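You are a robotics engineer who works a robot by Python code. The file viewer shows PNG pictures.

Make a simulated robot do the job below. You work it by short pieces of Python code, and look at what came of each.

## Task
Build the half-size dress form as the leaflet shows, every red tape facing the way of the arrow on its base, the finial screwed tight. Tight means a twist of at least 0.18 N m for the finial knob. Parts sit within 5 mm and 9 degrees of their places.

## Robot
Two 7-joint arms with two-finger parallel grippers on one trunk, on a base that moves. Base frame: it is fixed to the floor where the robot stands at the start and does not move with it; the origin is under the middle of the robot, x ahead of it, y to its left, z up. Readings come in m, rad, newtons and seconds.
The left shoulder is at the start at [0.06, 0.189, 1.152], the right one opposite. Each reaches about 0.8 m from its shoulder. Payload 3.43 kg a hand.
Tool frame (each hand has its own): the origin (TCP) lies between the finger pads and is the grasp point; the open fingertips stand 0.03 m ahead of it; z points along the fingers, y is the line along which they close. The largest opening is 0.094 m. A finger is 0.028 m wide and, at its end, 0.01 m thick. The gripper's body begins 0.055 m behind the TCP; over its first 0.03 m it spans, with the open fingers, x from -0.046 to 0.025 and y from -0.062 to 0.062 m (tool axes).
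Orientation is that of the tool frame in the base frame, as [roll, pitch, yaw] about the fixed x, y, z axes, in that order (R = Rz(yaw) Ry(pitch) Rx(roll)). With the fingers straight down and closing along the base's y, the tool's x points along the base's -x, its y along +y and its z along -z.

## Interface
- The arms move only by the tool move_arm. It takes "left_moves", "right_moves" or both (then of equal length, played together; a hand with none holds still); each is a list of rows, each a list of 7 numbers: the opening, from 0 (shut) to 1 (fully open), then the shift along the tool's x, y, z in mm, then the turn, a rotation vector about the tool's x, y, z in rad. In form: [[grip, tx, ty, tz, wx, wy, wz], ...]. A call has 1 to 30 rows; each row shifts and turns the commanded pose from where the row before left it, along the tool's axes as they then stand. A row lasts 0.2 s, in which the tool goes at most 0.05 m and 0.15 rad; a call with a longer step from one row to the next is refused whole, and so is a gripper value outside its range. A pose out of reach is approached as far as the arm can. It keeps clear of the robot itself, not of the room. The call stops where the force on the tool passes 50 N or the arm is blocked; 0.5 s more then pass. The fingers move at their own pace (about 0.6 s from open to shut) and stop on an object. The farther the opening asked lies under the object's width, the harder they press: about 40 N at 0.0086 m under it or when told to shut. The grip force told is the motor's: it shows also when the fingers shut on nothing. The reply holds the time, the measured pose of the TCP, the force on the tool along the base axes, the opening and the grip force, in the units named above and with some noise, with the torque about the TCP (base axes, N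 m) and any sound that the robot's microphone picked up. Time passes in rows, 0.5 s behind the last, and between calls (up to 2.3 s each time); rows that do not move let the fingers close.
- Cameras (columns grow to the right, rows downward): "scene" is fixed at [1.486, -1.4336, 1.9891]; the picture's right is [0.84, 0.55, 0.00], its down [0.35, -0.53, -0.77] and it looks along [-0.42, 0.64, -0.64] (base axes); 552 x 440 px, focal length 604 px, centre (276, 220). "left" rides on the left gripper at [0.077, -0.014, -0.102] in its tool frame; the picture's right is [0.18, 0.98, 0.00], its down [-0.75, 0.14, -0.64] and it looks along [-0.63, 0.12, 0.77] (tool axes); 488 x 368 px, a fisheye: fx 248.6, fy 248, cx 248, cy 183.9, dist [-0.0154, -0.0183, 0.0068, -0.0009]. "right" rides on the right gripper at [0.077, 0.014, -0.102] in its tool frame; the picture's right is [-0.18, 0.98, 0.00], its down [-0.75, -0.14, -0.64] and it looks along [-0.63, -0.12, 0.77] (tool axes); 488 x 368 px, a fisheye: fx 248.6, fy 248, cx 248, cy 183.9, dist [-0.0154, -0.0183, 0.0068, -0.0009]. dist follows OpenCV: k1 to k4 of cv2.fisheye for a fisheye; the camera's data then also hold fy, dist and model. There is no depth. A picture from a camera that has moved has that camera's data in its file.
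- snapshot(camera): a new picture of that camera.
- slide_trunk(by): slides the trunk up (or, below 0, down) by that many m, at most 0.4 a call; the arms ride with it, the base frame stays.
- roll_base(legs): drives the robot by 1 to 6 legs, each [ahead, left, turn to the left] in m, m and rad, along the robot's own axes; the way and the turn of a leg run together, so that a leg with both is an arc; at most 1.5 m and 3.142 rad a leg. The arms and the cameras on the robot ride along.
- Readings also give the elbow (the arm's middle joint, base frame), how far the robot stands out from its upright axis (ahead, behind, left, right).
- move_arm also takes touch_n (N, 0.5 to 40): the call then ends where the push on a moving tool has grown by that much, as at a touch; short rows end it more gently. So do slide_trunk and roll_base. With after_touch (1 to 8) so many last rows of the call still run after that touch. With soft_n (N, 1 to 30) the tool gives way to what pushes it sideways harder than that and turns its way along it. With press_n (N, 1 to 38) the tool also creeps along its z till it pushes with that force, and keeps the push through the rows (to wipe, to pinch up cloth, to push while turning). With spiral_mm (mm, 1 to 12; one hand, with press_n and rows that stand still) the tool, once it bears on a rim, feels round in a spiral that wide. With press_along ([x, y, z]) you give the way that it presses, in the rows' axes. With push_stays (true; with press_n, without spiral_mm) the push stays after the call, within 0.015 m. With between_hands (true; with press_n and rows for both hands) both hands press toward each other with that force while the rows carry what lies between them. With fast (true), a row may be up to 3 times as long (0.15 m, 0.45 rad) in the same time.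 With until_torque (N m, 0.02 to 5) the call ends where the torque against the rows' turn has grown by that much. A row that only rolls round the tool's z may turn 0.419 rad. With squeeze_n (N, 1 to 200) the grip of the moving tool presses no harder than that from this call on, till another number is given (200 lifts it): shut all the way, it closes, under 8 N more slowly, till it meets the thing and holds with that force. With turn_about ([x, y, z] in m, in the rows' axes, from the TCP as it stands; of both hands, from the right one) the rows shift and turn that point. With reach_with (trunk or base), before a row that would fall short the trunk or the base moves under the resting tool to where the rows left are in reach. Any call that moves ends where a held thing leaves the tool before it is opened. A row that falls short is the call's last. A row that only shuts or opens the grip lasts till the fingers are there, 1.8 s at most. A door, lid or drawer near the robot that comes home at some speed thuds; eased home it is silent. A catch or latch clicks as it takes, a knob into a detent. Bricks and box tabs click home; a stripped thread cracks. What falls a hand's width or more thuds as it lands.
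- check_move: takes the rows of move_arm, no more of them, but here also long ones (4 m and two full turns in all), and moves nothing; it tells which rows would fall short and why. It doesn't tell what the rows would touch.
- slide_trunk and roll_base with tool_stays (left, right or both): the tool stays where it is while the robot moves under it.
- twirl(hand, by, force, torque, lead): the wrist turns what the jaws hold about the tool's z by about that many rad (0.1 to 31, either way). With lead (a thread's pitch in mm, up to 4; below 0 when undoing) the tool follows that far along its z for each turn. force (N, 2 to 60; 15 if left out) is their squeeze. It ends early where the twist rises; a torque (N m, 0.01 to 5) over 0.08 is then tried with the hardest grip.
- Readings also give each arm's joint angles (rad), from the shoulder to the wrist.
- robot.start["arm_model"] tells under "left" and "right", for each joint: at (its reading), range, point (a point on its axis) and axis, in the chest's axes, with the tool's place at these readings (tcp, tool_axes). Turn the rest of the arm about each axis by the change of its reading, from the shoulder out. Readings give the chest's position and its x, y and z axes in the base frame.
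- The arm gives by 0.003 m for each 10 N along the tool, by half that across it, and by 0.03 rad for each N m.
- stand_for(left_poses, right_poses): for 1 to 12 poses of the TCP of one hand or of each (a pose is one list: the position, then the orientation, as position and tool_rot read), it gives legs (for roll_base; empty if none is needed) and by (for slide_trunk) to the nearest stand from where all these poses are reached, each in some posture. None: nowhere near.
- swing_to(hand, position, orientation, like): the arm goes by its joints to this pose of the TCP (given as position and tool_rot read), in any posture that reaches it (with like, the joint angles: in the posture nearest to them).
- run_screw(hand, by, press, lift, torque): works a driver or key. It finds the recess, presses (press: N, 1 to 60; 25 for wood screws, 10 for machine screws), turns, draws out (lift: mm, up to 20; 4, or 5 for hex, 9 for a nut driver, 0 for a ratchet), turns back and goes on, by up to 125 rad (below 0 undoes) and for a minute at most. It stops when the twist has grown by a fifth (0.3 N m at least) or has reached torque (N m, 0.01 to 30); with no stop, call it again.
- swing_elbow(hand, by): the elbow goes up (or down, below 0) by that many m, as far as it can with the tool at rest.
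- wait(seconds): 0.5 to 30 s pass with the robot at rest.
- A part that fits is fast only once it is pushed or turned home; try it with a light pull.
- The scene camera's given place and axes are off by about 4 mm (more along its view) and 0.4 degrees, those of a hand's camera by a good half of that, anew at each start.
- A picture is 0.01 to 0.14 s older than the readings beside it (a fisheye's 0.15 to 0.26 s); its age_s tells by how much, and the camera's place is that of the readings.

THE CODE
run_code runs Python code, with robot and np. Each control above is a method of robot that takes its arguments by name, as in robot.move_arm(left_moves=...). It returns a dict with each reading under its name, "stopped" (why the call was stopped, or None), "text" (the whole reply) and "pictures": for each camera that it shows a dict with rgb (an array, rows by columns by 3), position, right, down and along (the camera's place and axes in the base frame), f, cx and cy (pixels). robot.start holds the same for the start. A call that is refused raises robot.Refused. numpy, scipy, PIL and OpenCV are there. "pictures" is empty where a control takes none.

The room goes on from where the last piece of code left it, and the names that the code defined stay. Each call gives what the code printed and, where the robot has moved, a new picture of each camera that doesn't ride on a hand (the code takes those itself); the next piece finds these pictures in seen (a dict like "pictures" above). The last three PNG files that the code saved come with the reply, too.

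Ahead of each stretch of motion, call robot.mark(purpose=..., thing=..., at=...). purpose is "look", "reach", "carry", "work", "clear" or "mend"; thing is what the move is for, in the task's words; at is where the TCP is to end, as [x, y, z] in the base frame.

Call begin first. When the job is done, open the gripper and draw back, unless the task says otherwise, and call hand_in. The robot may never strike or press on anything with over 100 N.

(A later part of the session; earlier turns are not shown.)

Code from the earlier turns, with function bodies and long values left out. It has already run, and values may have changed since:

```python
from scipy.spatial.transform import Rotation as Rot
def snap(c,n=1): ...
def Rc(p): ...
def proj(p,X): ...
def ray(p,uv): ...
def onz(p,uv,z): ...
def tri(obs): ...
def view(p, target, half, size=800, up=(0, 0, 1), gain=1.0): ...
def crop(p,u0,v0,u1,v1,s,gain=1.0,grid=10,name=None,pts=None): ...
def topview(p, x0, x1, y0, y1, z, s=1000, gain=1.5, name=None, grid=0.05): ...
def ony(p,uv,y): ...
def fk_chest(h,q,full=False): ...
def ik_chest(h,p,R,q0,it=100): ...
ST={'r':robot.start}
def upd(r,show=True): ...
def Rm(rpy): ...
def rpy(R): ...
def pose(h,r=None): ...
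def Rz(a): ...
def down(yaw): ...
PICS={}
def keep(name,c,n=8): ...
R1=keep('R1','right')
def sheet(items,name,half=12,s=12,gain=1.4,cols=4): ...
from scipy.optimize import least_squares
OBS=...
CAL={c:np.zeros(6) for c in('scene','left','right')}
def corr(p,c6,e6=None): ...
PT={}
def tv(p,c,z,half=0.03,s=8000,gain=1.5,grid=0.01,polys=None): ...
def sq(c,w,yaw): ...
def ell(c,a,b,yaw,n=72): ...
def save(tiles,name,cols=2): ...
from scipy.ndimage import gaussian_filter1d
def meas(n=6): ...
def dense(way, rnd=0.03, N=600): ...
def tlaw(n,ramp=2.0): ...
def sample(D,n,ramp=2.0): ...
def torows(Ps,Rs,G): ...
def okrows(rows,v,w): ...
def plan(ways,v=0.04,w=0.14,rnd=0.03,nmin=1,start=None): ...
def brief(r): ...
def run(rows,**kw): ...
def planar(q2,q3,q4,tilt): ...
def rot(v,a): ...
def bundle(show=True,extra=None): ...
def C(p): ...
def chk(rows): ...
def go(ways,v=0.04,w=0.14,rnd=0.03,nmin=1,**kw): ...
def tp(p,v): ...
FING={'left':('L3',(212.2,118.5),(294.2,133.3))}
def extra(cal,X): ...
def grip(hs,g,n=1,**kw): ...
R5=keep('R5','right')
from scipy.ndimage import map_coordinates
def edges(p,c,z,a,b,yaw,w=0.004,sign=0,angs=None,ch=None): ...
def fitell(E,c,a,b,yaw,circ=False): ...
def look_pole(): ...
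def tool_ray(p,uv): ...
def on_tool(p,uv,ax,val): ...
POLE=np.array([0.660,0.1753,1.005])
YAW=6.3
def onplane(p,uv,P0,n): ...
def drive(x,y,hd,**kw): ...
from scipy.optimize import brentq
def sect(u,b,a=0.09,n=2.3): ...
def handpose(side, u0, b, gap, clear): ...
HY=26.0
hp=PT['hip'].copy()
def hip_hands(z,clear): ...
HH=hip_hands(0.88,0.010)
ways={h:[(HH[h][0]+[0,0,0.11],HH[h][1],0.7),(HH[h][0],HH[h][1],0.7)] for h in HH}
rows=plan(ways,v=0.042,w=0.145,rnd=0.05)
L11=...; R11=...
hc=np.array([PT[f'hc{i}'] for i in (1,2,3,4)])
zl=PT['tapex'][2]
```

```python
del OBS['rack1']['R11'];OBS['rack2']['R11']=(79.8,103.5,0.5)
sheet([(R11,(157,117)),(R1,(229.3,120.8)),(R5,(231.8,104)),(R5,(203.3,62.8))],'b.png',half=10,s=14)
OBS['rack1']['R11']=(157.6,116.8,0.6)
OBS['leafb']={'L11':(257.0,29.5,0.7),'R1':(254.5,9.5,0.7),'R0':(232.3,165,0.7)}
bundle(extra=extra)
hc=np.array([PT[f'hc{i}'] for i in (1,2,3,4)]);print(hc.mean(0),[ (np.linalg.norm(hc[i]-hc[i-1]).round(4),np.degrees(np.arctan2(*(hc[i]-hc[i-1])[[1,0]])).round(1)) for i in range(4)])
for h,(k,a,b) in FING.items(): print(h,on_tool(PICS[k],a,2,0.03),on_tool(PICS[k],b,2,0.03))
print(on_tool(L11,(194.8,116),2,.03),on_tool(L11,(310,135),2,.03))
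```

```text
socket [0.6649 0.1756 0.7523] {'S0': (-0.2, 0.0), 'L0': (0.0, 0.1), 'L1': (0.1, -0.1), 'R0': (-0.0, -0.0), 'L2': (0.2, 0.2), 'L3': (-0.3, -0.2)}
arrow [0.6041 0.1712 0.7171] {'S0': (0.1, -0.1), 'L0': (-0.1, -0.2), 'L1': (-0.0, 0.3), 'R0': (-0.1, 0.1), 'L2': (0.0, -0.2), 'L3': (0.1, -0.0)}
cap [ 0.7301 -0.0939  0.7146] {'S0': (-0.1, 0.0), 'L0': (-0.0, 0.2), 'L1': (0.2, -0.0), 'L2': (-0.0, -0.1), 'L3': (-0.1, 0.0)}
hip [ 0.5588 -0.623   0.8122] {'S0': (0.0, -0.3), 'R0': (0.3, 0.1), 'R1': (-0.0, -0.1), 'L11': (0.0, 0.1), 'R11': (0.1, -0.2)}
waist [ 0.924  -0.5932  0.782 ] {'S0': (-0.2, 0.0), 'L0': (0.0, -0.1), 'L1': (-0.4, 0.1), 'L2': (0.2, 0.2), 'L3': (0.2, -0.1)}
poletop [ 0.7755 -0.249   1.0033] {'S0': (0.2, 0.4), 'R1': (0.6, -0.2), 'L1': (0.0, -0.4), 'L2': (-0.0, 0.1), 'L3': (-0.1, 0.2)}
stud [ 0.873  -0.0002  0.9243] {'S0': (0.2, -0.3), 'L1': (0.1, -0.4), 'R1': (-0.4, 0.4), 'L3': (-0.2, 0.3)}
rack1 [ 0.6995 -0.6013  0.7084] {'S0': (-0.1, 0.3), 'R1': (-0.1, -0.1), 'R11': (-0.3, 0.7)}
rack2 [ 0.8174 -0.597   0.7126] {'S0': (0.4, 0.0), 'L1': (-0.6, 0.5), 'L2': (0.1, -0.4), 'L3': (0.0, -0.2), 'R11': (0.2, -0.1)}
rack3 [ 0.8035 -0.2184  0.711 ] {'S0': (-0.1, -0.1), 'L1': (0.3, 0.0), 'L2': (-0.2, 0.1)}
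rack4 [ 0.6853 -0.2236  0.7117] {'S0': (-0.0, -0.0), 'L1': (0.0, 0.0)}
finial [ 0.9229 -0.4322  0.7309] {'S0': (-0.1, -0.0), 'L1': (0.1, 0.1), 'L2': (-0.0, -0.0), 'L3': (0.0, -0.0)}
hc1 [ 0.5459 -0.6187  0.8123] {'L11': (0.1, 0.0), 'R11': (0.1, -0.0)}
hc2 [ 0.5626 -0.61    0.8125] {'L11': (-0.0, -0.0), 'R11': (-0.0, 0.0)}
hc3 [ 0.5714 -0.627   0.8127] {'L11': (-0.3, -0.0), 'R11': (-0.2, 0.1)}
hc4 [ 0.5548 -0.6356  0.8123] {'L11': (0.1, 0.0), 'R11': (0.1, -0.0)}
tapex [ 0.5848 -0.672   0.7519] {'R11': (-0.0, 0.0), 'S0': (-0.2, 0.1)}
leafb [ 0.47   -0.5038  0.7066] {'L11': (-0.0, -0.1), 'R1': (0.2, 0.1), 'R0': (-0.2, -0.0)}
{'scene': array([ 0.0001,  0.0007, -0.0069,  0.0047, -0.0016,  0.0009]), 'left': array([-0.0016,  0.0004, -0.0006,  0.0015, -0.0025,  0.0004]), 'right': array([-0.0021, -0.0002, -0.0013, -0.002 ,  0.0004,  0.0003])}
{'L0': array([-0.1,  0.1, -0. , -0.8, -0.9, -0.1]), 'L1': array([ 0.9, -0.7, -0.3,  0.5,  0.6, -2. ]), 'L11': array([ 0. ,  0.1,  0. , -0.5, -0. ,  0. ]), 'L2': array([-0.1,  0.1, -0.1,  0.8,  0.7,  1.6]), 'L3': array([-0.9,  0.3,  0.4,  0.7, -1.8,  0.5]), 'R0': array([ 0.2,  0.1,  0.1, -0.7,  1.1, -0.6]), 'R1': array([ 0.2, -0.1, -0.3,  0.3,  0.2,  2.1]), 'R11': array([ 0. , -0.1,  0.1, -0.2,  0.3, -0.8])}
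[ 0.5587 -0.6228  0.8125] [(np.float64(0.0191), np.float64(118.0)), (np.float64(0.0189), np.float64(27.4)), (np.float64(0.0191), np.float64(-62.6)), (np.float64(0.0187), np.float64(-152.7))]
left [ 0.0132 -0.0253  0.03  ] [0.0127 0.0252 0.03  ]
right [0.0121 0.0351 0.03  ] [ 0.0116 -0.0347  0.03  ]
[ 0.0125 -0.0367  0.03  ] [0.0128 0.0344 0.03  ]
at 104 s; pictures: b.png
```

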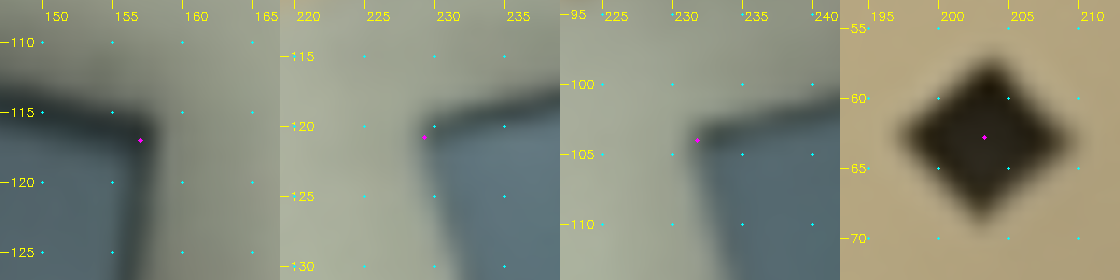

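```python
HY=27.5;hp=np.array([0.5587,-0.6228,0.8123]);zl=0.752
def trace(p,side,us,b,z):
    im=p['f32'].mean(2);cp=C(p);o=[]
    for u in us:
        vs=side*(sect(u,b)+np.linspace(-0.009,0.009,73));X=np.c_[hp[:2]+np.c_[np.full_like(vs,u),vs]@Rz(HY)[:2,:2].T,np.full_like(vs,z)]
        uv=proj(cp,X);v=map_coordinates(im,[uv[:,1],uv[:,0]],order=3);v=v-gaussian_filter1d(v,10);o.append(vs[v.argmin()])
    return np.array(o)
us=np.arange(-0.06,0.061,0.01)
vb=trace(L11,1,us,.066,zl);vf=trace(R11,-1,us,.055,zl)
print(np.c_[us,vb,vf,[sect(u,.066) for u in us],[sect(u,.055) for u in us]])
def hipf(X): return np.r_[Rz(-HY)[:2,:2]@(X[:2]-hp[:2]),X[2]]
FE={'backx':onz(C(L11),(259.3,114.8),zl),'tapex':onz(C(R11),(265.2,107.3),zl),'bseam':onz(C(L11),(201.5,112.3),zl),'fs1':onz(C(R11),(212,122),zl),'fs2':onz(C(R11),(322.5,111.7),zl)}
print({k:hipf(v) for k,v in FE.items()})
```

```text
[[-0.06    0.0526 -0.045   0.0531  0.0443]
 [-0.05    0.0572 -0.049   0.0579  0.0483]
 [-0.04    0.0601 -0.0521  0.0613  0.0511]
 [-0.03    0.0627 -0.0535  0.0637  0.053 ]
 [-0.02    0.0638 -0.055   0.0651  0.0542]
 [-0.01    0.0648 -0.0556  0.0658  0.0548]
 [ 0.      0.065  -0.0558  0.066   0.055 ]
 [ 0.01    0.0646 -0.0553  0.0658  0.0548]
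 [ 0.02    0.0641 -0.0547  0.0651  0.0542]
 [ 0.03    0.0627 -0.0533  0.0637  0.053 ]
 [ 0.04    0.0603 -0.0516  0.0613  0.0511]
 [ 0.05    0.0572 -0.049   0.0579  0.0483]
 [ 0.06    0.0536 -0.0448  0.0531  0.0443]]
{'backx': array([-0.0003,  0.0653,  0.752 ]), 'tapex': array([ 0.0004, -0.0558,  0.752 ]), 'bseam': array([-0.0583,  0.0539,  0.752 ]), 'fs1': array([ 0.0568, -0.0468,  0.752 ]), 'fs2': array([-0.0589, -0.0454,  0.752 ])}
at 104 s; pictures: none, as the robot has not moved
```

```python
def hip_hands(z,clear):
    o={}
    for h,side,u0,b in(('left',1,-0.014,0.065),('right',-1,0.014,0.0558)):
        uv,hd=handpose(side,u0,b,0.066,clear);o[h]=(np.r_[hp[:2]+Rz(HY)[:2,:2]@uv,z],down(hd+HY-180))
    return o
A=hip_hands(0.770,0.008);B=hip_hands(0.766,0.002)
r=go({h:[(*A[h],0.7),(*B[h],0.7)] for h in A},v=0.028,rnd=0.004)
L12=keep('L12','left');R12=keep('R12','right')
crop(L12,60,0,430,260,3,1.3,20,'a.png');crop(R12,60,0,430,260,3,1.3,20,'b.png');
```

```text
rows 7 every row is in reach
t 106.2 stopped None
left [ 0.5097 -0.5637  0.7655] [-179.7    0.   122.6] F [0.6, 0.3, -0.5] T [-0.01, -0.01, 0.03] gap 0.0662 0.0 q [-0.424, 1.248, 0.548, 1.267, 0.049, 0.08, -0.627]
right [ 0.6015 -0.6768  0.7675] [-180.    -0.2  -58. ] F [0.9, 0.3, -0.1] T [-0.02, 0.01, 0.0] gap 0.0659 0.0 q [-0.276, 1.457, 0.257, 1.094, -0.014, 0.332, -1.84]
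>> left joints allow a turn about the tool's z of: [5.236, -6.283]
>> right joints allow a turn about the tool's z of: [4.712, -1.047]
base [0.1228, -0.6069, -0.001] chest [0.1281, -0.6056, 1.257]
at 106 s; pictures: scene, a.png, b.png
```

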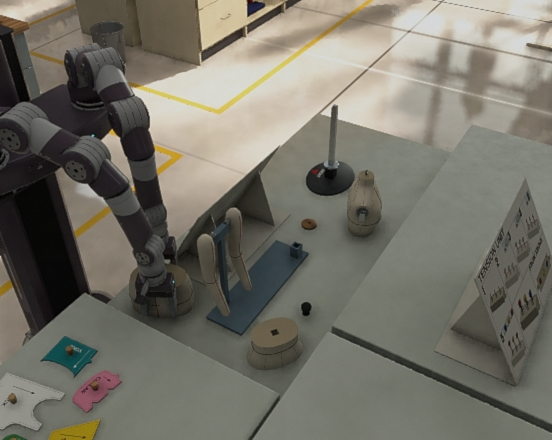

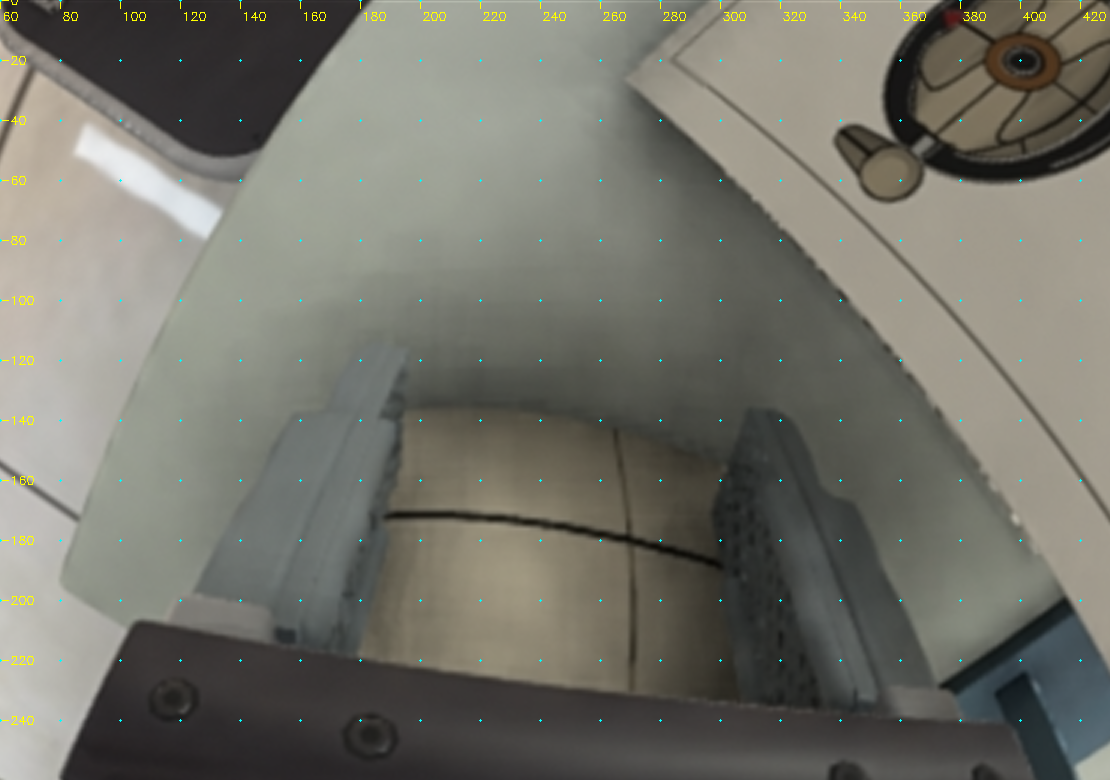

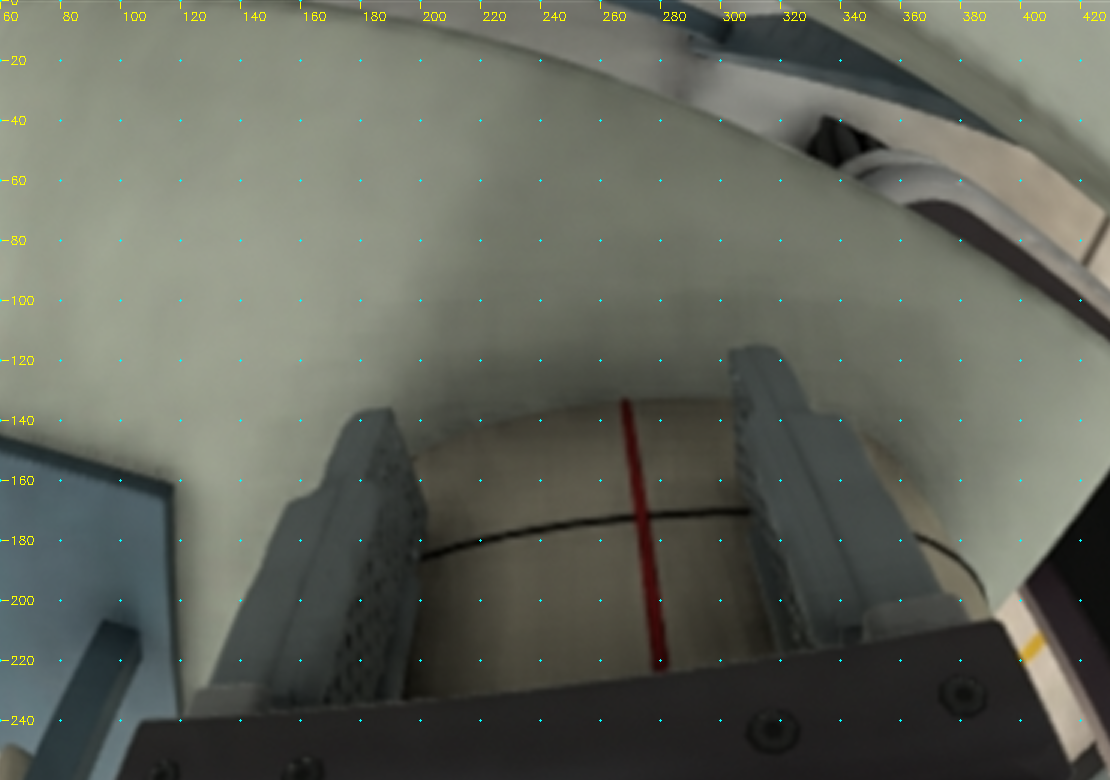

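```python
sheet([(L12,(269.8,179.5)),(R12,(274,172)),(L12,(268.5,26)),(R12,(117.5,163))],'c.png',half=10,s=14)
robot.mark(purpose='carry',thing='hip block',at=[0.735,0.21,0.825])
def mid_about(P):
    p,R=pose('right');return (R.T@(np.array(P)-p)).tolist()
still=[[0.7,0,0,0,0,0,0]]
r=run({'left_moves':still*6,'right_moves':still*6},press_n=18,between_hands=True)
print(r['text'])
L13=keep('L13','left');R13=keep('R13','right')
save([crop(L13,150,100,350,250,3,1.4,20),crop(R13,150,100,350,250,3,1.4,20)],'a.png')
```

```text
t 107.5 stopped None
left [ 0.507  -0.5636  0.7665] [-179.7   -0.9  123.5] F [-8.6, 14.4, 4.9] T [0.14, 0.06, 0.36] gap 0.0666 0.9 q [-0.433, 1.257, 0.534, 1.262, -0.037, 0.105, -0.517]
right [ 0.5985 -0.6724  0.7674] [-180.    -0.7  -57.6] F [9.6, -16.7, 0.0] T [-0.24, -0.05, 0.15] gap 0.066 0.3 q [-0.293, 1.45, 0.264, 1.103, -0.038, 0.319, -1.801]
>> left joints allow a turn about the tool's z of: [2.443, -3.491]
>> right joints allow a turn about the tool's z of: [4.712, -1.047]
base [0.1228, -0.6069, -0.001] chest [0.1277, -0.606, 1.257]
time: 107.5
left_position: [0.507, -0.5636, 0.7665]
left_tool_rot: [-3.136, -0.016, 2.155]
left_ft_force: [-8.6, 14.4, 4.9]
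left_mean force: [-6.26, 13.05, 4.35]
left_ft_torque: [0.14, 0.06, 0.36]
left_finger_gap: 0.0666
left_finger_force: 0.9
left_joint angles: [-0.433, 1.257, 0.534, 1.262, -0.037, 0.105, -0.517]
left_elbow: [0.4571, -0.5406, 1.2361]
right_position: [0.5985, -0.6724, 0.7674]
right_tool_rot: [-3.142, -0.012, -1.006]
right_ft_force: [9.6, -16.7, 0.0]
right_mean force: [6.91, -13.89, -0.56]
right_ft_torque: [-0.24, -0.05, 0.15]
right_finger_gap: 0.066
right_finger_force: 0.3
right_joint angles: [-0.293, 1.45, 0.264, 1.103, -0.038, 0.319, -1.801]
right_elbow: [0.4814, -0.7043, 1.2189]
left joints allow a turn about the tool's z of: [2.443, -3.491]
right joints allow a turn about the tool's z of: [4.712, -1.047]
trunk travel left (down, up): [-0.83, 0.16]
robot x, y, heading: [0.1228, -0.6069, -0.001]
stands out: [0.527, 0.265, 0.275, 0.271]
chest position: [0.1277, -0.606, 1.257]
chest axes: [[1.0, 0.0014, -0.0019], [-0.0014, 1.0, 0.0005], [0.0019, -0.0005, 1.0]]
at 108 s; pictures: scene, c.png, a.png
```

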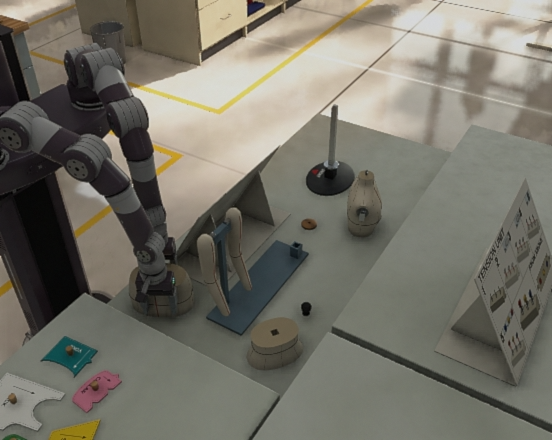

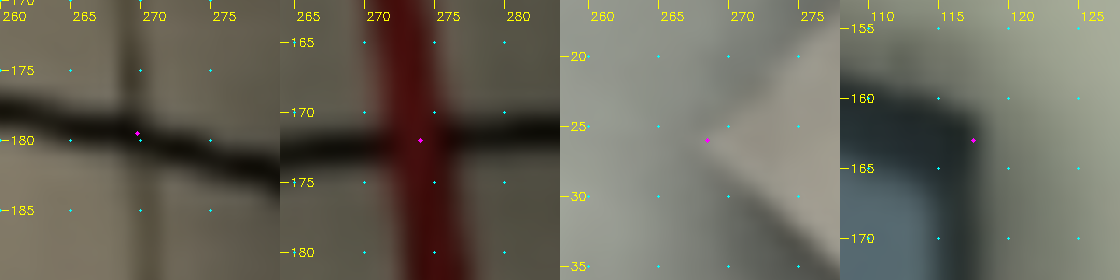

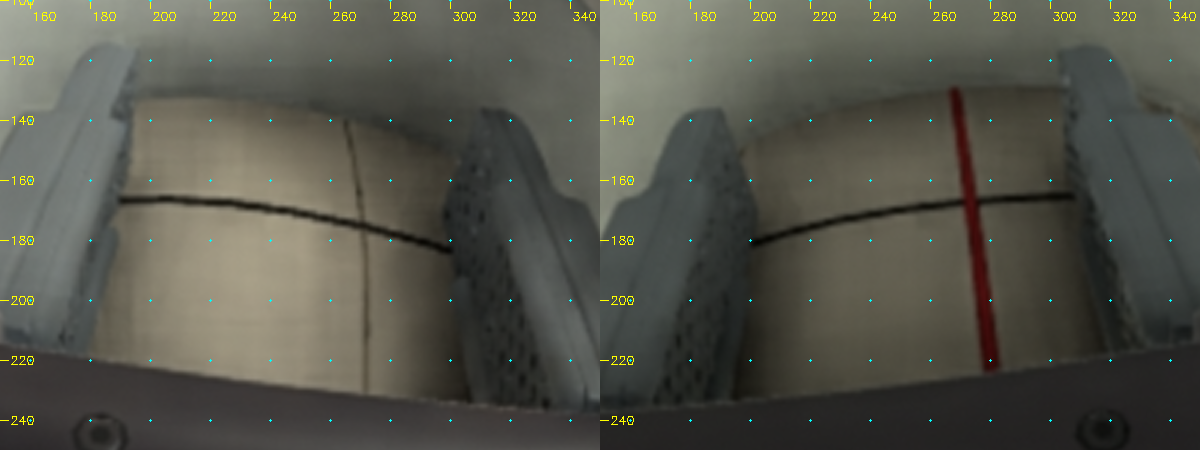

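```python
def both_rows(Ms,c,g=0.7,about=True):
    # Ms: list of (dp, R) world motions of the point c from the present pose
    rows={}
    for h in('left','right'):
        p,R=pose(h)
        Ps=[np.array(c) if about else p]+[(np.array(c)+d if about else np.array(c)+d+Rw@(p-c)) for d,Rw in Ms];Rs=[R]+[Rw@R for d,Rw in Ms]
        rows[h+'_moves']=torows(Ps,Rs,[g]*len(Ps))
    return rows
I3=np.eye(3);c0=np.array([hp[0],hp[1],0.76])
rows=both_rows([(np.array([0,0,0.04*k]),I3) for k in tlaw(5)[1:]],c0)
for k in rows: rows[k]+=still*2
r=run(rows,press_n=18,between_hands=True)
print(r.get('left_mean force'),r.get('right_mean force'))
L14=keep('L14','left');R14=keep('R14','right');S14=keep('S14','scene')
save([crop(L14,150,100,350,250,3,1.4,20),crop(R14,150,100,350,250,3,1.4,20)],'a.png');crop(S14,110,200,210,330,7,1.6,10,'b.png');
```

```text
t 109.1 stopped None
left [ 0.5097 -0.5629  0.8035] [-179.6   -1.1  123.6] F [-8.4, 16.6, -1.1] T [0.21, 0.05, 0.4] gap 0.0666 1.6 q [-0.435, 1.115, 0.557, 1.374, -0.049, 0.113, -0.503]
right [ 0.599  -0.6727  0.8073] [180.   -0.9 -57.7] F [9.3, -17.1, -0.7] T [-0.34, -0.13, 0.17] gap 0.066 0.6 q [-0.295, 1.304, 0.297, 1.225, -0.045, 0.311, -1.794]
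>> left joints allow a turn about the tool's z of: [2.443, -3.491]
>> right joints allow a turn about the tool's z of: [4.712, -1.047]
base [0.1228, -0.6069, -0.001] chest [0.1284, -0.6055, 1.257]
[-8.97, 17.02, 0.04] [8.52, -16.23, -1.75]
at 109 s; pictures: scene, a.png, b.png
```

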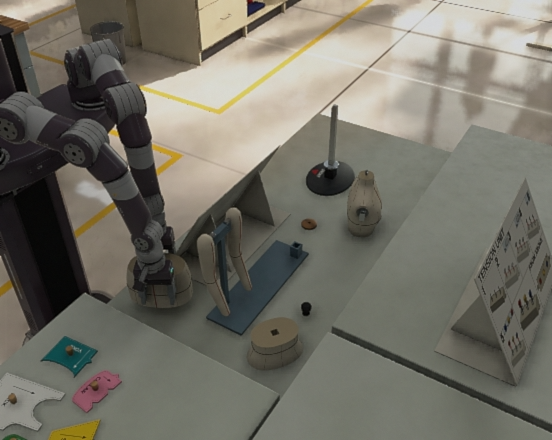

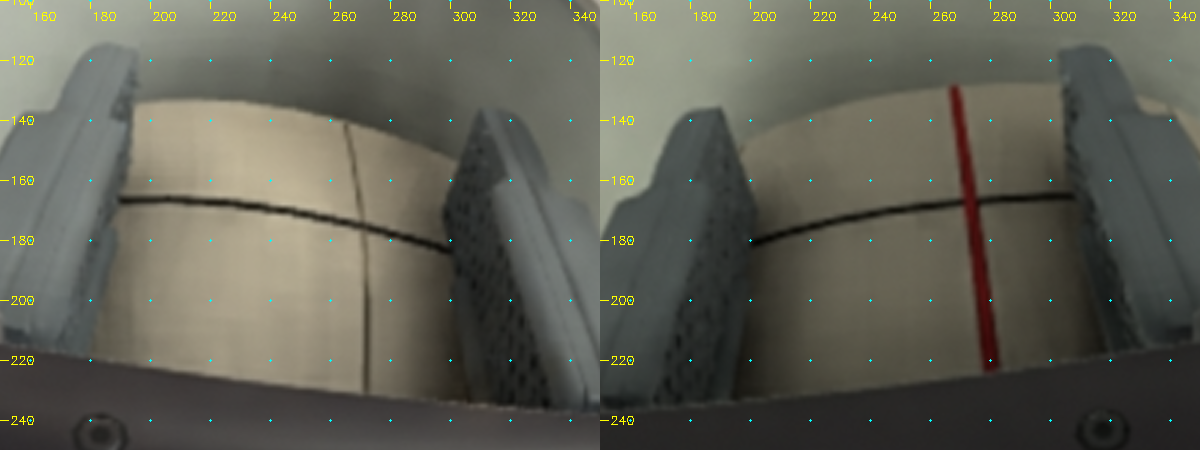

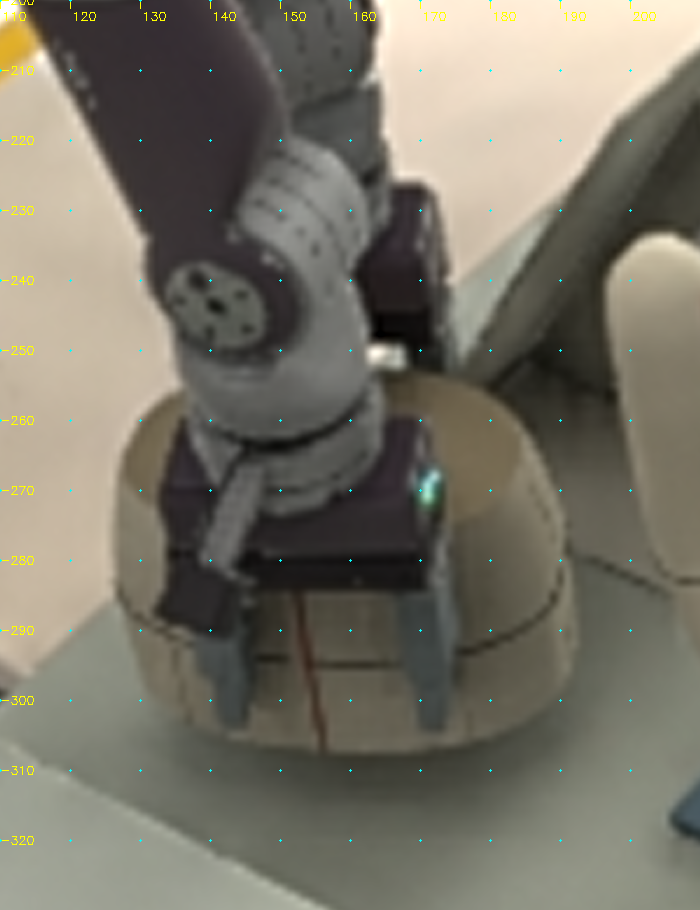

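```python
c1=np.array([hp[0],hp[1],0.80])
n=20;s=tlaw(n,2.5)[1:]
zs=0.288*(1-(1-s)**1.7)
def sstep(x): x=np.clip(x,0,1);return x
ya=np.clip((s-0.24)/0.76,0,1);ya=gaussian_filter1d(np.r_[ya,np.ones(6)],0.8,mode='nearest')[:n];ya/=ya[-1]
print(np.c_[0.806+zs,ya*-99.2].round(3).T)
Ms=[(np.array([0,0,z]),Rz(-99.2*a)) for z,a in zip(zs,ya)]
rows=both_rows(Ms,c1);print(np.abs(np.array(rows['left_moves'])).max(0))
ok=chk(both_rows(Ms,c1,about=False))
```

```text
[[  0.814   0.832   0.858   0.883   0.906   0.929   0.95    0.97    0.989   1.007   1.023   1.038   1.051   1.063   1.073   1.082   1.088   1.093   1.094
    1.094]
 [ -0.     -0.     -0.002  -0.118  -1.46   -5.879 -12.589 -19.921 -27.305 -34.689 -42.074 -49.458 -56.843 -64.227 -71.612 -78.995 -86.312 -92.889 -97.287
  -99.2  ]]
[ 0.7     0.4932  0.1971 25.9546  0.0024  0.001   0.1289]
rows 20 every row is in reach
at 109 s; pictures: scene
```

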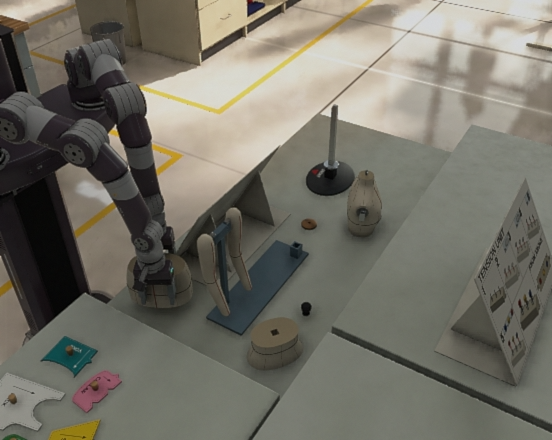

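```python
r=run(rows,press_n=18,between_hands=True,turn_about=mid_about(c1))
L15=keep('L15','left');R15=keep('R15','right');S15=keep('S15','scene')
save([crop(L15,150,100,350,250,3,1.4,20),crop(R15,150,100,350,250,3,1.4,20)],'a.png');crop(S15,40,40,240,260,4.5,1.6,20,'b.png');
```

```text
t 113.5 stopped None
left [ 0.6155 -0.5829  1.0955] [179.4  -2.5  24.4] F [17.4, 6.1, -1.6] T [0.14, -0.14, 0.28] gap 0.0665 2.9 q [-0.384, 0.595, 0.265, 1.482, -0.037, 0.761, -2.309]
right [ 0.4955 -0.6552  1.0944] [ 179.5   -1.5 -156.8] F [-16.2, -6.8, -0.3] T [-0.11, 0.05, 0.12] gap 0.0664 2.7 q [-0.421, 0.328, 0.311, 1.965, 0.017, 0.564, 0.002]
>> left joints allow a turn about the tool's z of: [0.524, -5.236]
>> right joints allow a turn about the tool's z of: [2.967, -2.967]
base [0.1228, -0.6069, -0.001] chest [0.1277, -0.6056, 1.257]
at 114 s; pictures: scene, a.png, b.png
```

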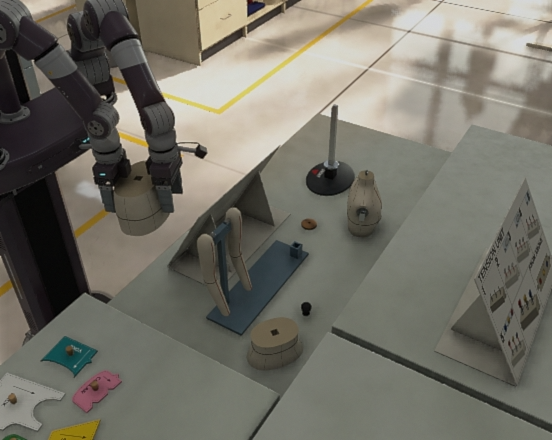

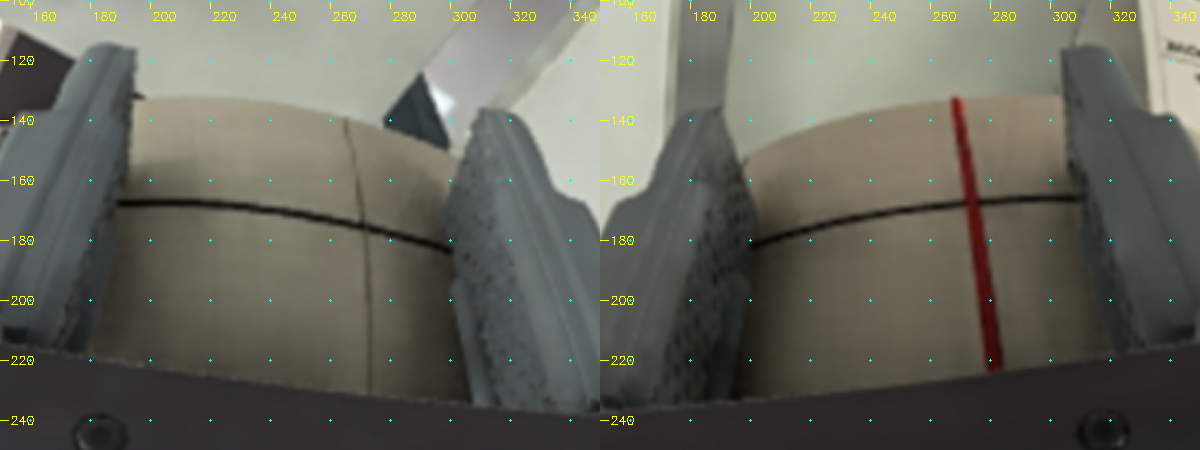

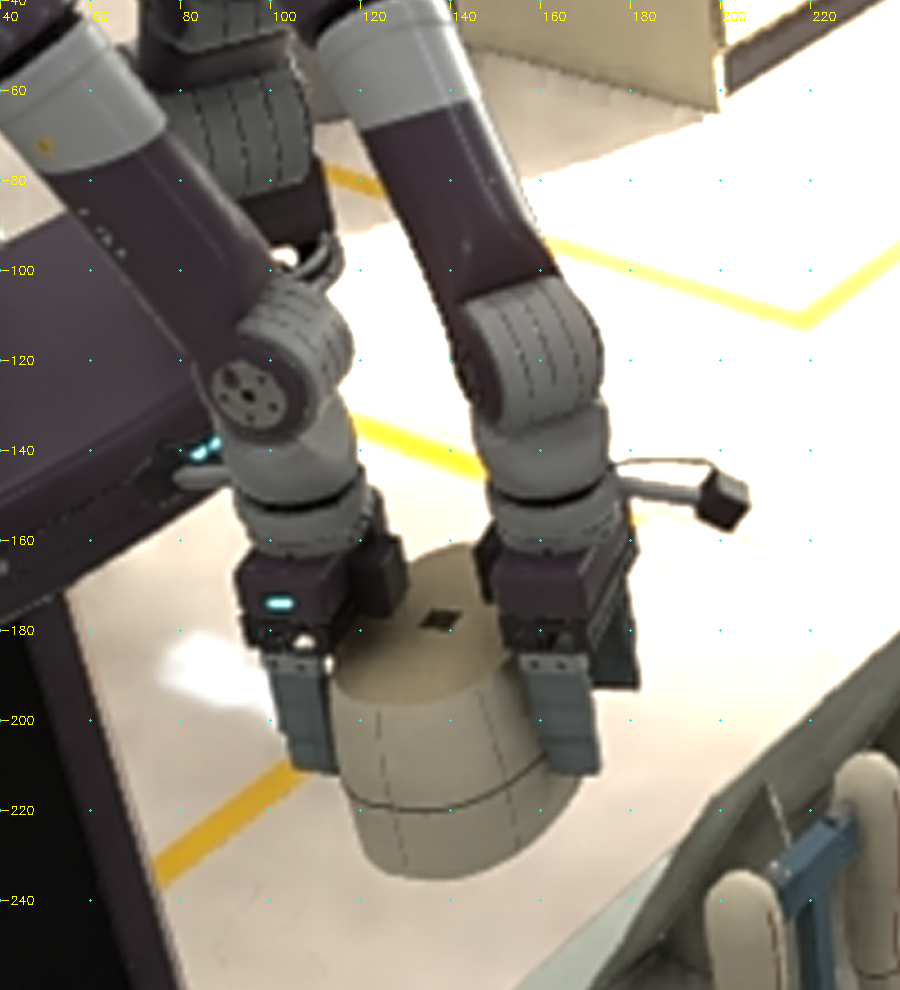

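```python
OBS['backx']={'L11':(259.3,114.8),'L12':(269.7,179.8)}
OBS['tapex']['R12']=(274.0,172.0);OBS['leafb']['L12']=(267.5,26,0.7);OBS['rack1']['R12']=(114.5,166.5,1.0)
sheet([(R12,(268.5,134)),(R11,(263,92)),(R12,(279.5,220)),(L12,(265,143))],'c.png',half=10,s=14)
bundle(False,extra=extra);print({k:PT[k] for k in('hip','backx','tapex')},CAL)
def ridge(p,uv,nrm,w=5,ch=None):
    im=p['f32'].mean(2) if ch is None else p['f32']@np.array(ch)
    ss=np.linspace(-w,w,int(20*w)+1);q=np.array(uv)+ss[:,None]*nrm;v=map_coordinates(im,[q[:,1],q[:,0]],order=3)
    base=np.linspace(v[:8].mean(),v[-8:].mean(),len(v));d=np.clip(base-v,0,None);d=np.clip(d-0.4*d.max(),0,None)
    return (ss*d).sum()/max(d.sum(),1e-9)
hp=PT['hip'].copy();zl=(PT['backx'][2]+PT['tapex'][2])/2
def toH(X): return Rz(-HY)@(X-np.r_[hp[:2],zl])
MODEL={'left':[],'right':[]}
for h,p,k,x0,(ua,ub),sl,(va,vb_),sv in(('left',L12,'backx',(269.7,179.8),(196,292),None,(146,222),None),('right',R12,'tapex',(274,172),(207,303),None,(138,216),None)):
    c=C(p);X0=PT[k]
    # black line
    for dirn in(-1,1):
        uv=np.array(x0,float);slope=0.2 if h=='left' else -0.07
        while True:
            nu=uv+dirn*8*np.array([1,slope])
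            if not ua<=nu[0]<=ub: break
            nu[1]+=ridge(p,nu,np.array([0,1.]),4);slope=(nu[1]-uv[1])/(nu[0]-uv[0]);uv=nu
            MODEL[h].append((toH(onz(c,uv,X0[2])),np.array([-slope,1])/np.hypot(slope,1)))
    for dirn in(-1,1):
        uv=np.array(x0,float);slope=0.08
        while True:
            nu=uv+dirn*8*np.array([slope,1])
            if not va<=nu[1]<=vb_: break
            nu[0]+=ridge(p,nu,np.array([1.,0]),5,(0,1,0));slope=(nu[0]-uv[0])/(nu[1]-uv[1]);uv=nu
            # depth from the profile of the block
            d=ray(c,uv);nv=Rz(HY)@[0,1,0];best=None
            for t in np.linspace(0.08,0.25,1701):
                X=toH(c['position']+t*d);dz=X[2]
                b=(0.065-(3.2*dz**2 if dz>0 else 3.0*dz**2)) if h=='left' else (0.0558-1.4*dz**2)
                if abs(X[1])<=b: best=X;break
            if best is not None: MODEL[h].append((best,np.array([1,-slope])/np.hypot(slope,1)))
for h in MODEL: print(h,np.array([m[0] for m in MODEL[h]]).round(4).T)
def hip_pose(pl,pr,T0,iters=3):
    c,R=T0
    cs={'left':corr(pl,CAL['left']),'right':corr(pr,CAL['right'])};ps={'left':pl,'right':pr}
    for it in range(iters):
        tg=[]
        for h in MODEL:
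            for X,nr in MODEL[h]:
                uv=proj(cs[h],c+R@X);o=ridge(ps[h],uv,nr,6 if it<1 else 5,(0,1,0));tg.append((h,X,nr,uv+o*nr))
        def f(x):
            R2=Rot.from_rotvec(x[3:]).as_matrix()@R
            o=[(proj(cs[h],c+x[:3]+R2@X)-uv)@nr/0.3 for h,X,nr,uv in tg]
            for h in MODEL:   # fingers stay on the block
                pp,Rr=pose(h,ps[h]['state']);q=R2.T@(pp-c-x[:3]);o.append((q[1]-VREF[h])/0.0003 if VREF else 0)
            return np.array(o)
        s=least_squares(f,np.zeros(6),loss='soft_l1',x_scale=0.001);c=c+s.x[:3];R=Rot.from_rotvec(s.x[3:]).as_matrix()@R
    print('hip',c,'tilt',np.degrees(R[:2,2]).round(2),'yaw',np.degrees(np.arctan2(R[1,0],R[0,0])).round(2),'res',np.abs(s.fun).mean().round(2),[ (R.T@(pose(h,ps[h]['state'])[0]-c)).round(4) for h in MODEL])
    return c,R
VREF=None
T12=(np.r_[hp[:2],zl],Rz(HY));hip_pose(L12,R12,T12)
def guess(pa,pb,Ta):
    # carry the pose along with both hands
    A=[];B=[]
    for x,y in zip(pa,pb):
        for v in([0,.033,.014],[0,-.033,.014]): A.append(tp(x,v));B.append(tp(y,v))
    A=np.array(A);B=np.array(B);Rr=Rot.align_vectors(B-B.mean(0),A-A.mean(0))[0].as_matrix()
    return B.mean(0)+Rr@(Ta[0]-A.mean(0)),Rr@Ta[1]
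T13=hip_pose(L13,R13,guess((L12,R12),(L13,R13),T12))
T14=hip_pose(L14,R14,guess((L13,R13),(L14,R14),T13))
T15=hip_pose(L15,R15,guess((L14,R14),(L15,R15),T14))
hole=T15[0]+T15[1]@[0,0,hp[2]-zl]
sheet([(S15,proj(C(S15),hole))],'a.png',cols=1,s=20)
```

```text
{'hip': array([ 0.5586, -0.623 ,  0.8121]), 'backx': array([ 0.5263, -0.5639,  0.7564]), 'tapex': array([ 0.5849, -0.6722,  0.7525])} {'scene': array([ 0.0002,  0.0004, -0.006 ,  0.0046, -0.0018,  0.001 ]), 'left': array([-0.0013,  0.0001, -0.0008,  0.0018, -0.0029, -0.0003]), 'right': array([-0.0021, -0.0006, -0.0013, -0.0023,  0.0005, -0.0001])}
left [[-0.0063 -0.0111 -0.0158 -0.0205 -0.0251 -0.0297 -0.0342 -0.0388 -0.0433  0.0037  0.0089 -0.0001  0.0001  0.0006  0.0022 -0.0003 -0.0004 -0.0005 -0.0006
  -0.0008]
 [ 0.0673  0.067   0.0667  0.0663  0.0658  0.0649  0.0641  0.0631  0.0618  0.0671  0.0669  0.0647  0.0638  0.0618  0.0568  0.0648  0.0645  0.0639  0.0631
   0.0623]
 [ 0.0019  0.0019  0.0019  0.0019  0.0019  0.0019  0.0019  0.0019  0.0019  0.0019  0.0019 -0.0098 -0.0198 -0.0327 -0.0523  0.006   0.0126  0.0184  0.0238
   0.0289]]
right [[ 0.0054  0.0102  0.0151  0.0199  0.0249  0.0299  0.035   0.0403 -0.0042 -0.009  -0.0139  0.0007  0.0005  0.0006  0.0005  0.0007  0.0007  0.0008  0.0009
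   0.0008]
 [-0.0557 -0.0554 -0.0553 -0.0548 -0.0542 -0.0535 -0.0527 -0.0515 -0.0558 -0.0555 -0.0556 -0.0556 -0.0552 -0.0544 -0.0529 -0.0557 -0.0555 -0.0552 -0.055
  -0.0545]
 [-0.0019 -0.0019 -0.0019 -0.0019 -0.0019 -0.0019 -0.0019 -0.0019 -0.0019 -0.0019 -0.0019 -0.0106 -0.0203 -0.0317 -0.0456  0.0055  0.0123  0.0185  0.0243
   0.0297]]
hip [ 0.559  -0.6237  0.7547] tilt [-0.71  0.95] yaw 28.1 res 0.45 [array([-0.0151,  0.0759,  0.0124]), array([ 0.0126, -0.0671,  0.0113])]
hip [ 0.556  -0.6206  0.7532] tilt [ 0.2  -0.41] yaw 28.13 res 0.43 [array([-0.0163,  0.0734,  0.0128]), array([ 0.0131, -0.0657,  0.0147])]
hip [ 0.5567 -0.621   0.7926] tilt [-0.13  0.1 ] yaw 27.96 res 0.45 [array([-0.0142,  0.0733,  0.0111]), array([ 0.0131, -0.0656,  0.0145])]
hip [ 0.55   -0.6213  1.0808] tilt [-1.86 -0.81] yaw -70.68 res 0.62 [array([-0.0145,  0.075 ,  0.012 ]), array([ 0.014 , -0.0621,  0.0159])]
at 114 s; pictures: c.png, a.png
```

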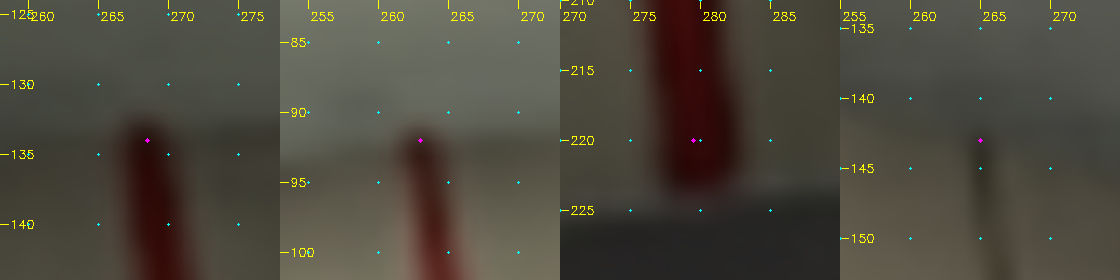

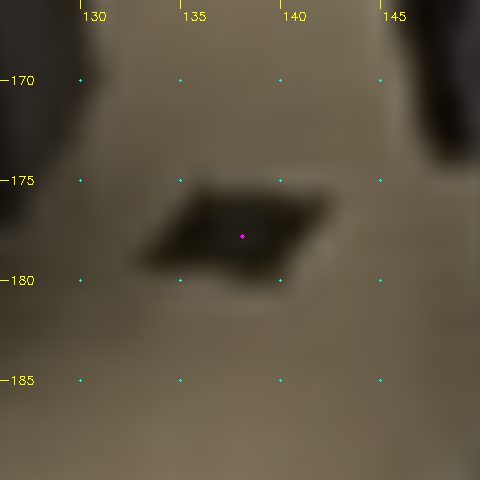

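```python
CPT=[np.array([-0.014,y,0.0135]) for y in(.033,-.033)]
def hip_pose(pl,pr,T0,iters=3,flat=False,show=True):
    c,R=T0
    cs={'left':corr(pl,CAL['left']),'right':corr(pr,CAL['right'])};ps={'left':pl,'right':pr}
    for it in range(iters):
        tg=[]
        for h in MODEL:
            for X,nr in MODEL[h]:
                uv=proj(cs[h],c+R@X);o=ridge(ps[h],uv,nr,6 if it<1 else 5,(0,1,0));tg.append((h,X,nr,uv+o*nr))
        def f(x):
            R2=Rot.from_rotvec(x[3:]).as_matrix()@R
            o=[(proj(cs[h],c+x[:3]+R2@X)-uv)@nr/1.0 for h,X,nr,uv in tg]
            if flat: o+=list(R2[:2,2]/0.0003)+[(c[2]+x[2]-zl)/0.0002]
            else:
                for h in MODEL:
                    for v,ref in zip(CPT,CREF[h]): o+=list((R2.T@(tp(ps[h],v)-c-x[:3])-ref)/[0.001,0.0004,0.0004])
            return np.array(o)
        s=least_squares(f,np.zeros(6),loss='soft_l1',x_scale=0.001);c=c+s.x[:3];R=Rot.from_rotvec(s.x[3:]).as_matrix()@R
    if show: print('hip',c,'tilt',np.degrees(R[:2,2]).round(2),'yaw',np.degrees(np.arctan2(R[1,0],R[0,0])).round(2),'res',np.abs(s.fun).mean().round(2),s.fun[-12:].round(1))
    return c,R
hip_pose(L12,R12,T12,flat=True)
T13=hip_pose(L13,R13,guess((L12,R12),(L13,R13),T12),flat=True)
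CREF={h:[T13[1].T@(tp(p,v)-T13[0]) for v in CPT] for h,p in(('left',L13),('right',R13))};print(CREF)
T14=hip_pose(L14,R14,guess((L13,R13),(L14,R14),T13))
T15=hip_pose(L15,R15,guess((L14,R14),(L15,R15),T14))
bx,by,bh=ST['r']['robot x, y, heading']
rel=Rz(-np.degrees(bh))[:2,:2]@(T15[0][:2]-[bx,by]);hd=(YAW-90)-np.degrees(np.arctan2(T15[1][1,0],T15[1][0,0]))+np.degrees(bh)
goal=POLE[:2]-Rz(hd)[:2,:2]@rel;print(rel,hd,goal,'leg rel',Rz(-hd)[:2,:2]@(np.array([0.44,0.52])-goal))
```

```text
hip [ 0.5583 -0.623   0.7545] tilt [-0.  0.] yaw 28.25 res 0.16 [ 0.1  0.1  0.1  0.2  0.   0.   0.  -0.  -0.  -0.   0.   0.2]
hip [ 0.5562 -0.6208  0.7535] tilt [-0. -0.] yaw 28.05 res 0.31 [ 0.2  0.2  0.1  0.1  0.1  0.1 -0.  -0.3  0.1 -0.  -0.  -4.9]
{'left': [array([ 0.0176,  0.063 , -0.0009]), array([-0.0481,  0.0568, -0.0005])], 'right': [array([-0.0209, -0.0541,  0.0002]), array([ 0.045 , -0.0491,  0.0002])]}
hip [ 0.5571 -0.6213  0.7925] tilt [-0.61  0.79] yaw 27.89 res 0.42 [ 2.   1.  -2.6  2.   0.2 -2.1 -0.1  0.7  0.1 -0.1  1.  -0.2]
hip [ 0.5499 -0.6214  1.081 ] tilt [-1.46 -0.51] yaw -70.73 res 0.84 [ 1.9  3.  -0.2  1.9  3.9 -2.5  0.8  7.3  2.4  0.8  6.2  0.6]
[ 0.4271 -0.0141] -13.028424211317626 [0.247  0.2853] leg rel [0.1351 0.2722]
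at 114 s; pictures: none, as the robot has not moved
```

```python
r=drive(goal[0],goal[1],hd)
L16=keep('L16','left');R16=keep('R16','right');S16=keep('S16','scene',12)
crop(L16,150,0,350,250,4,1.4,20,'a.png');crop(R16,150,0,350,250,4,1.4,20,'b.png');crop(S16,285,30,385,200,6,1.4,10,'c.png');
T16=hip_pose(L16,R16,guess((L15,R15),(L16,R16),T15))
```

```text
leg [0.0218 0.9025] -0.22638889883403804
t 138.7 stopped None
left [0.7294 0.1958 1.096 ] [179.3  -2.5  11.2] F [18.4, 4.5, -2.6] T [0.15, -0.18, 0.26] gap 0.0667 2.5 q [-0.384, 0.595, 0.267, 1.482, -0.037, 0.761, -2.309]
right [0.5955 0.1537 1.0935] [ 179.3   -1.6 -170.1] F [-18.4, -3.5, 0.3] T [-0.07, 0.07, 0.05] gap 0.0664 2.4 q [-0.419, 0.328, 0.309, 1.965, 0.017, 0.564, 0.003]
base [0.2491, 0.2828, -0.23] chest [0.2507, 0.2847, 1.2576]
hip [0.6584 0.1734 1.0821] tilt [-1.89 -0.49] yaw -83.23 res 0.86 [ 2.7 -1.9 -2.3  2.6  0.9 -5.4 -0.8  2.5 -1.7 -0.7 -0.9 -3. ]
at 139 s; pictures: scene, a.png, b.png, c.png
```

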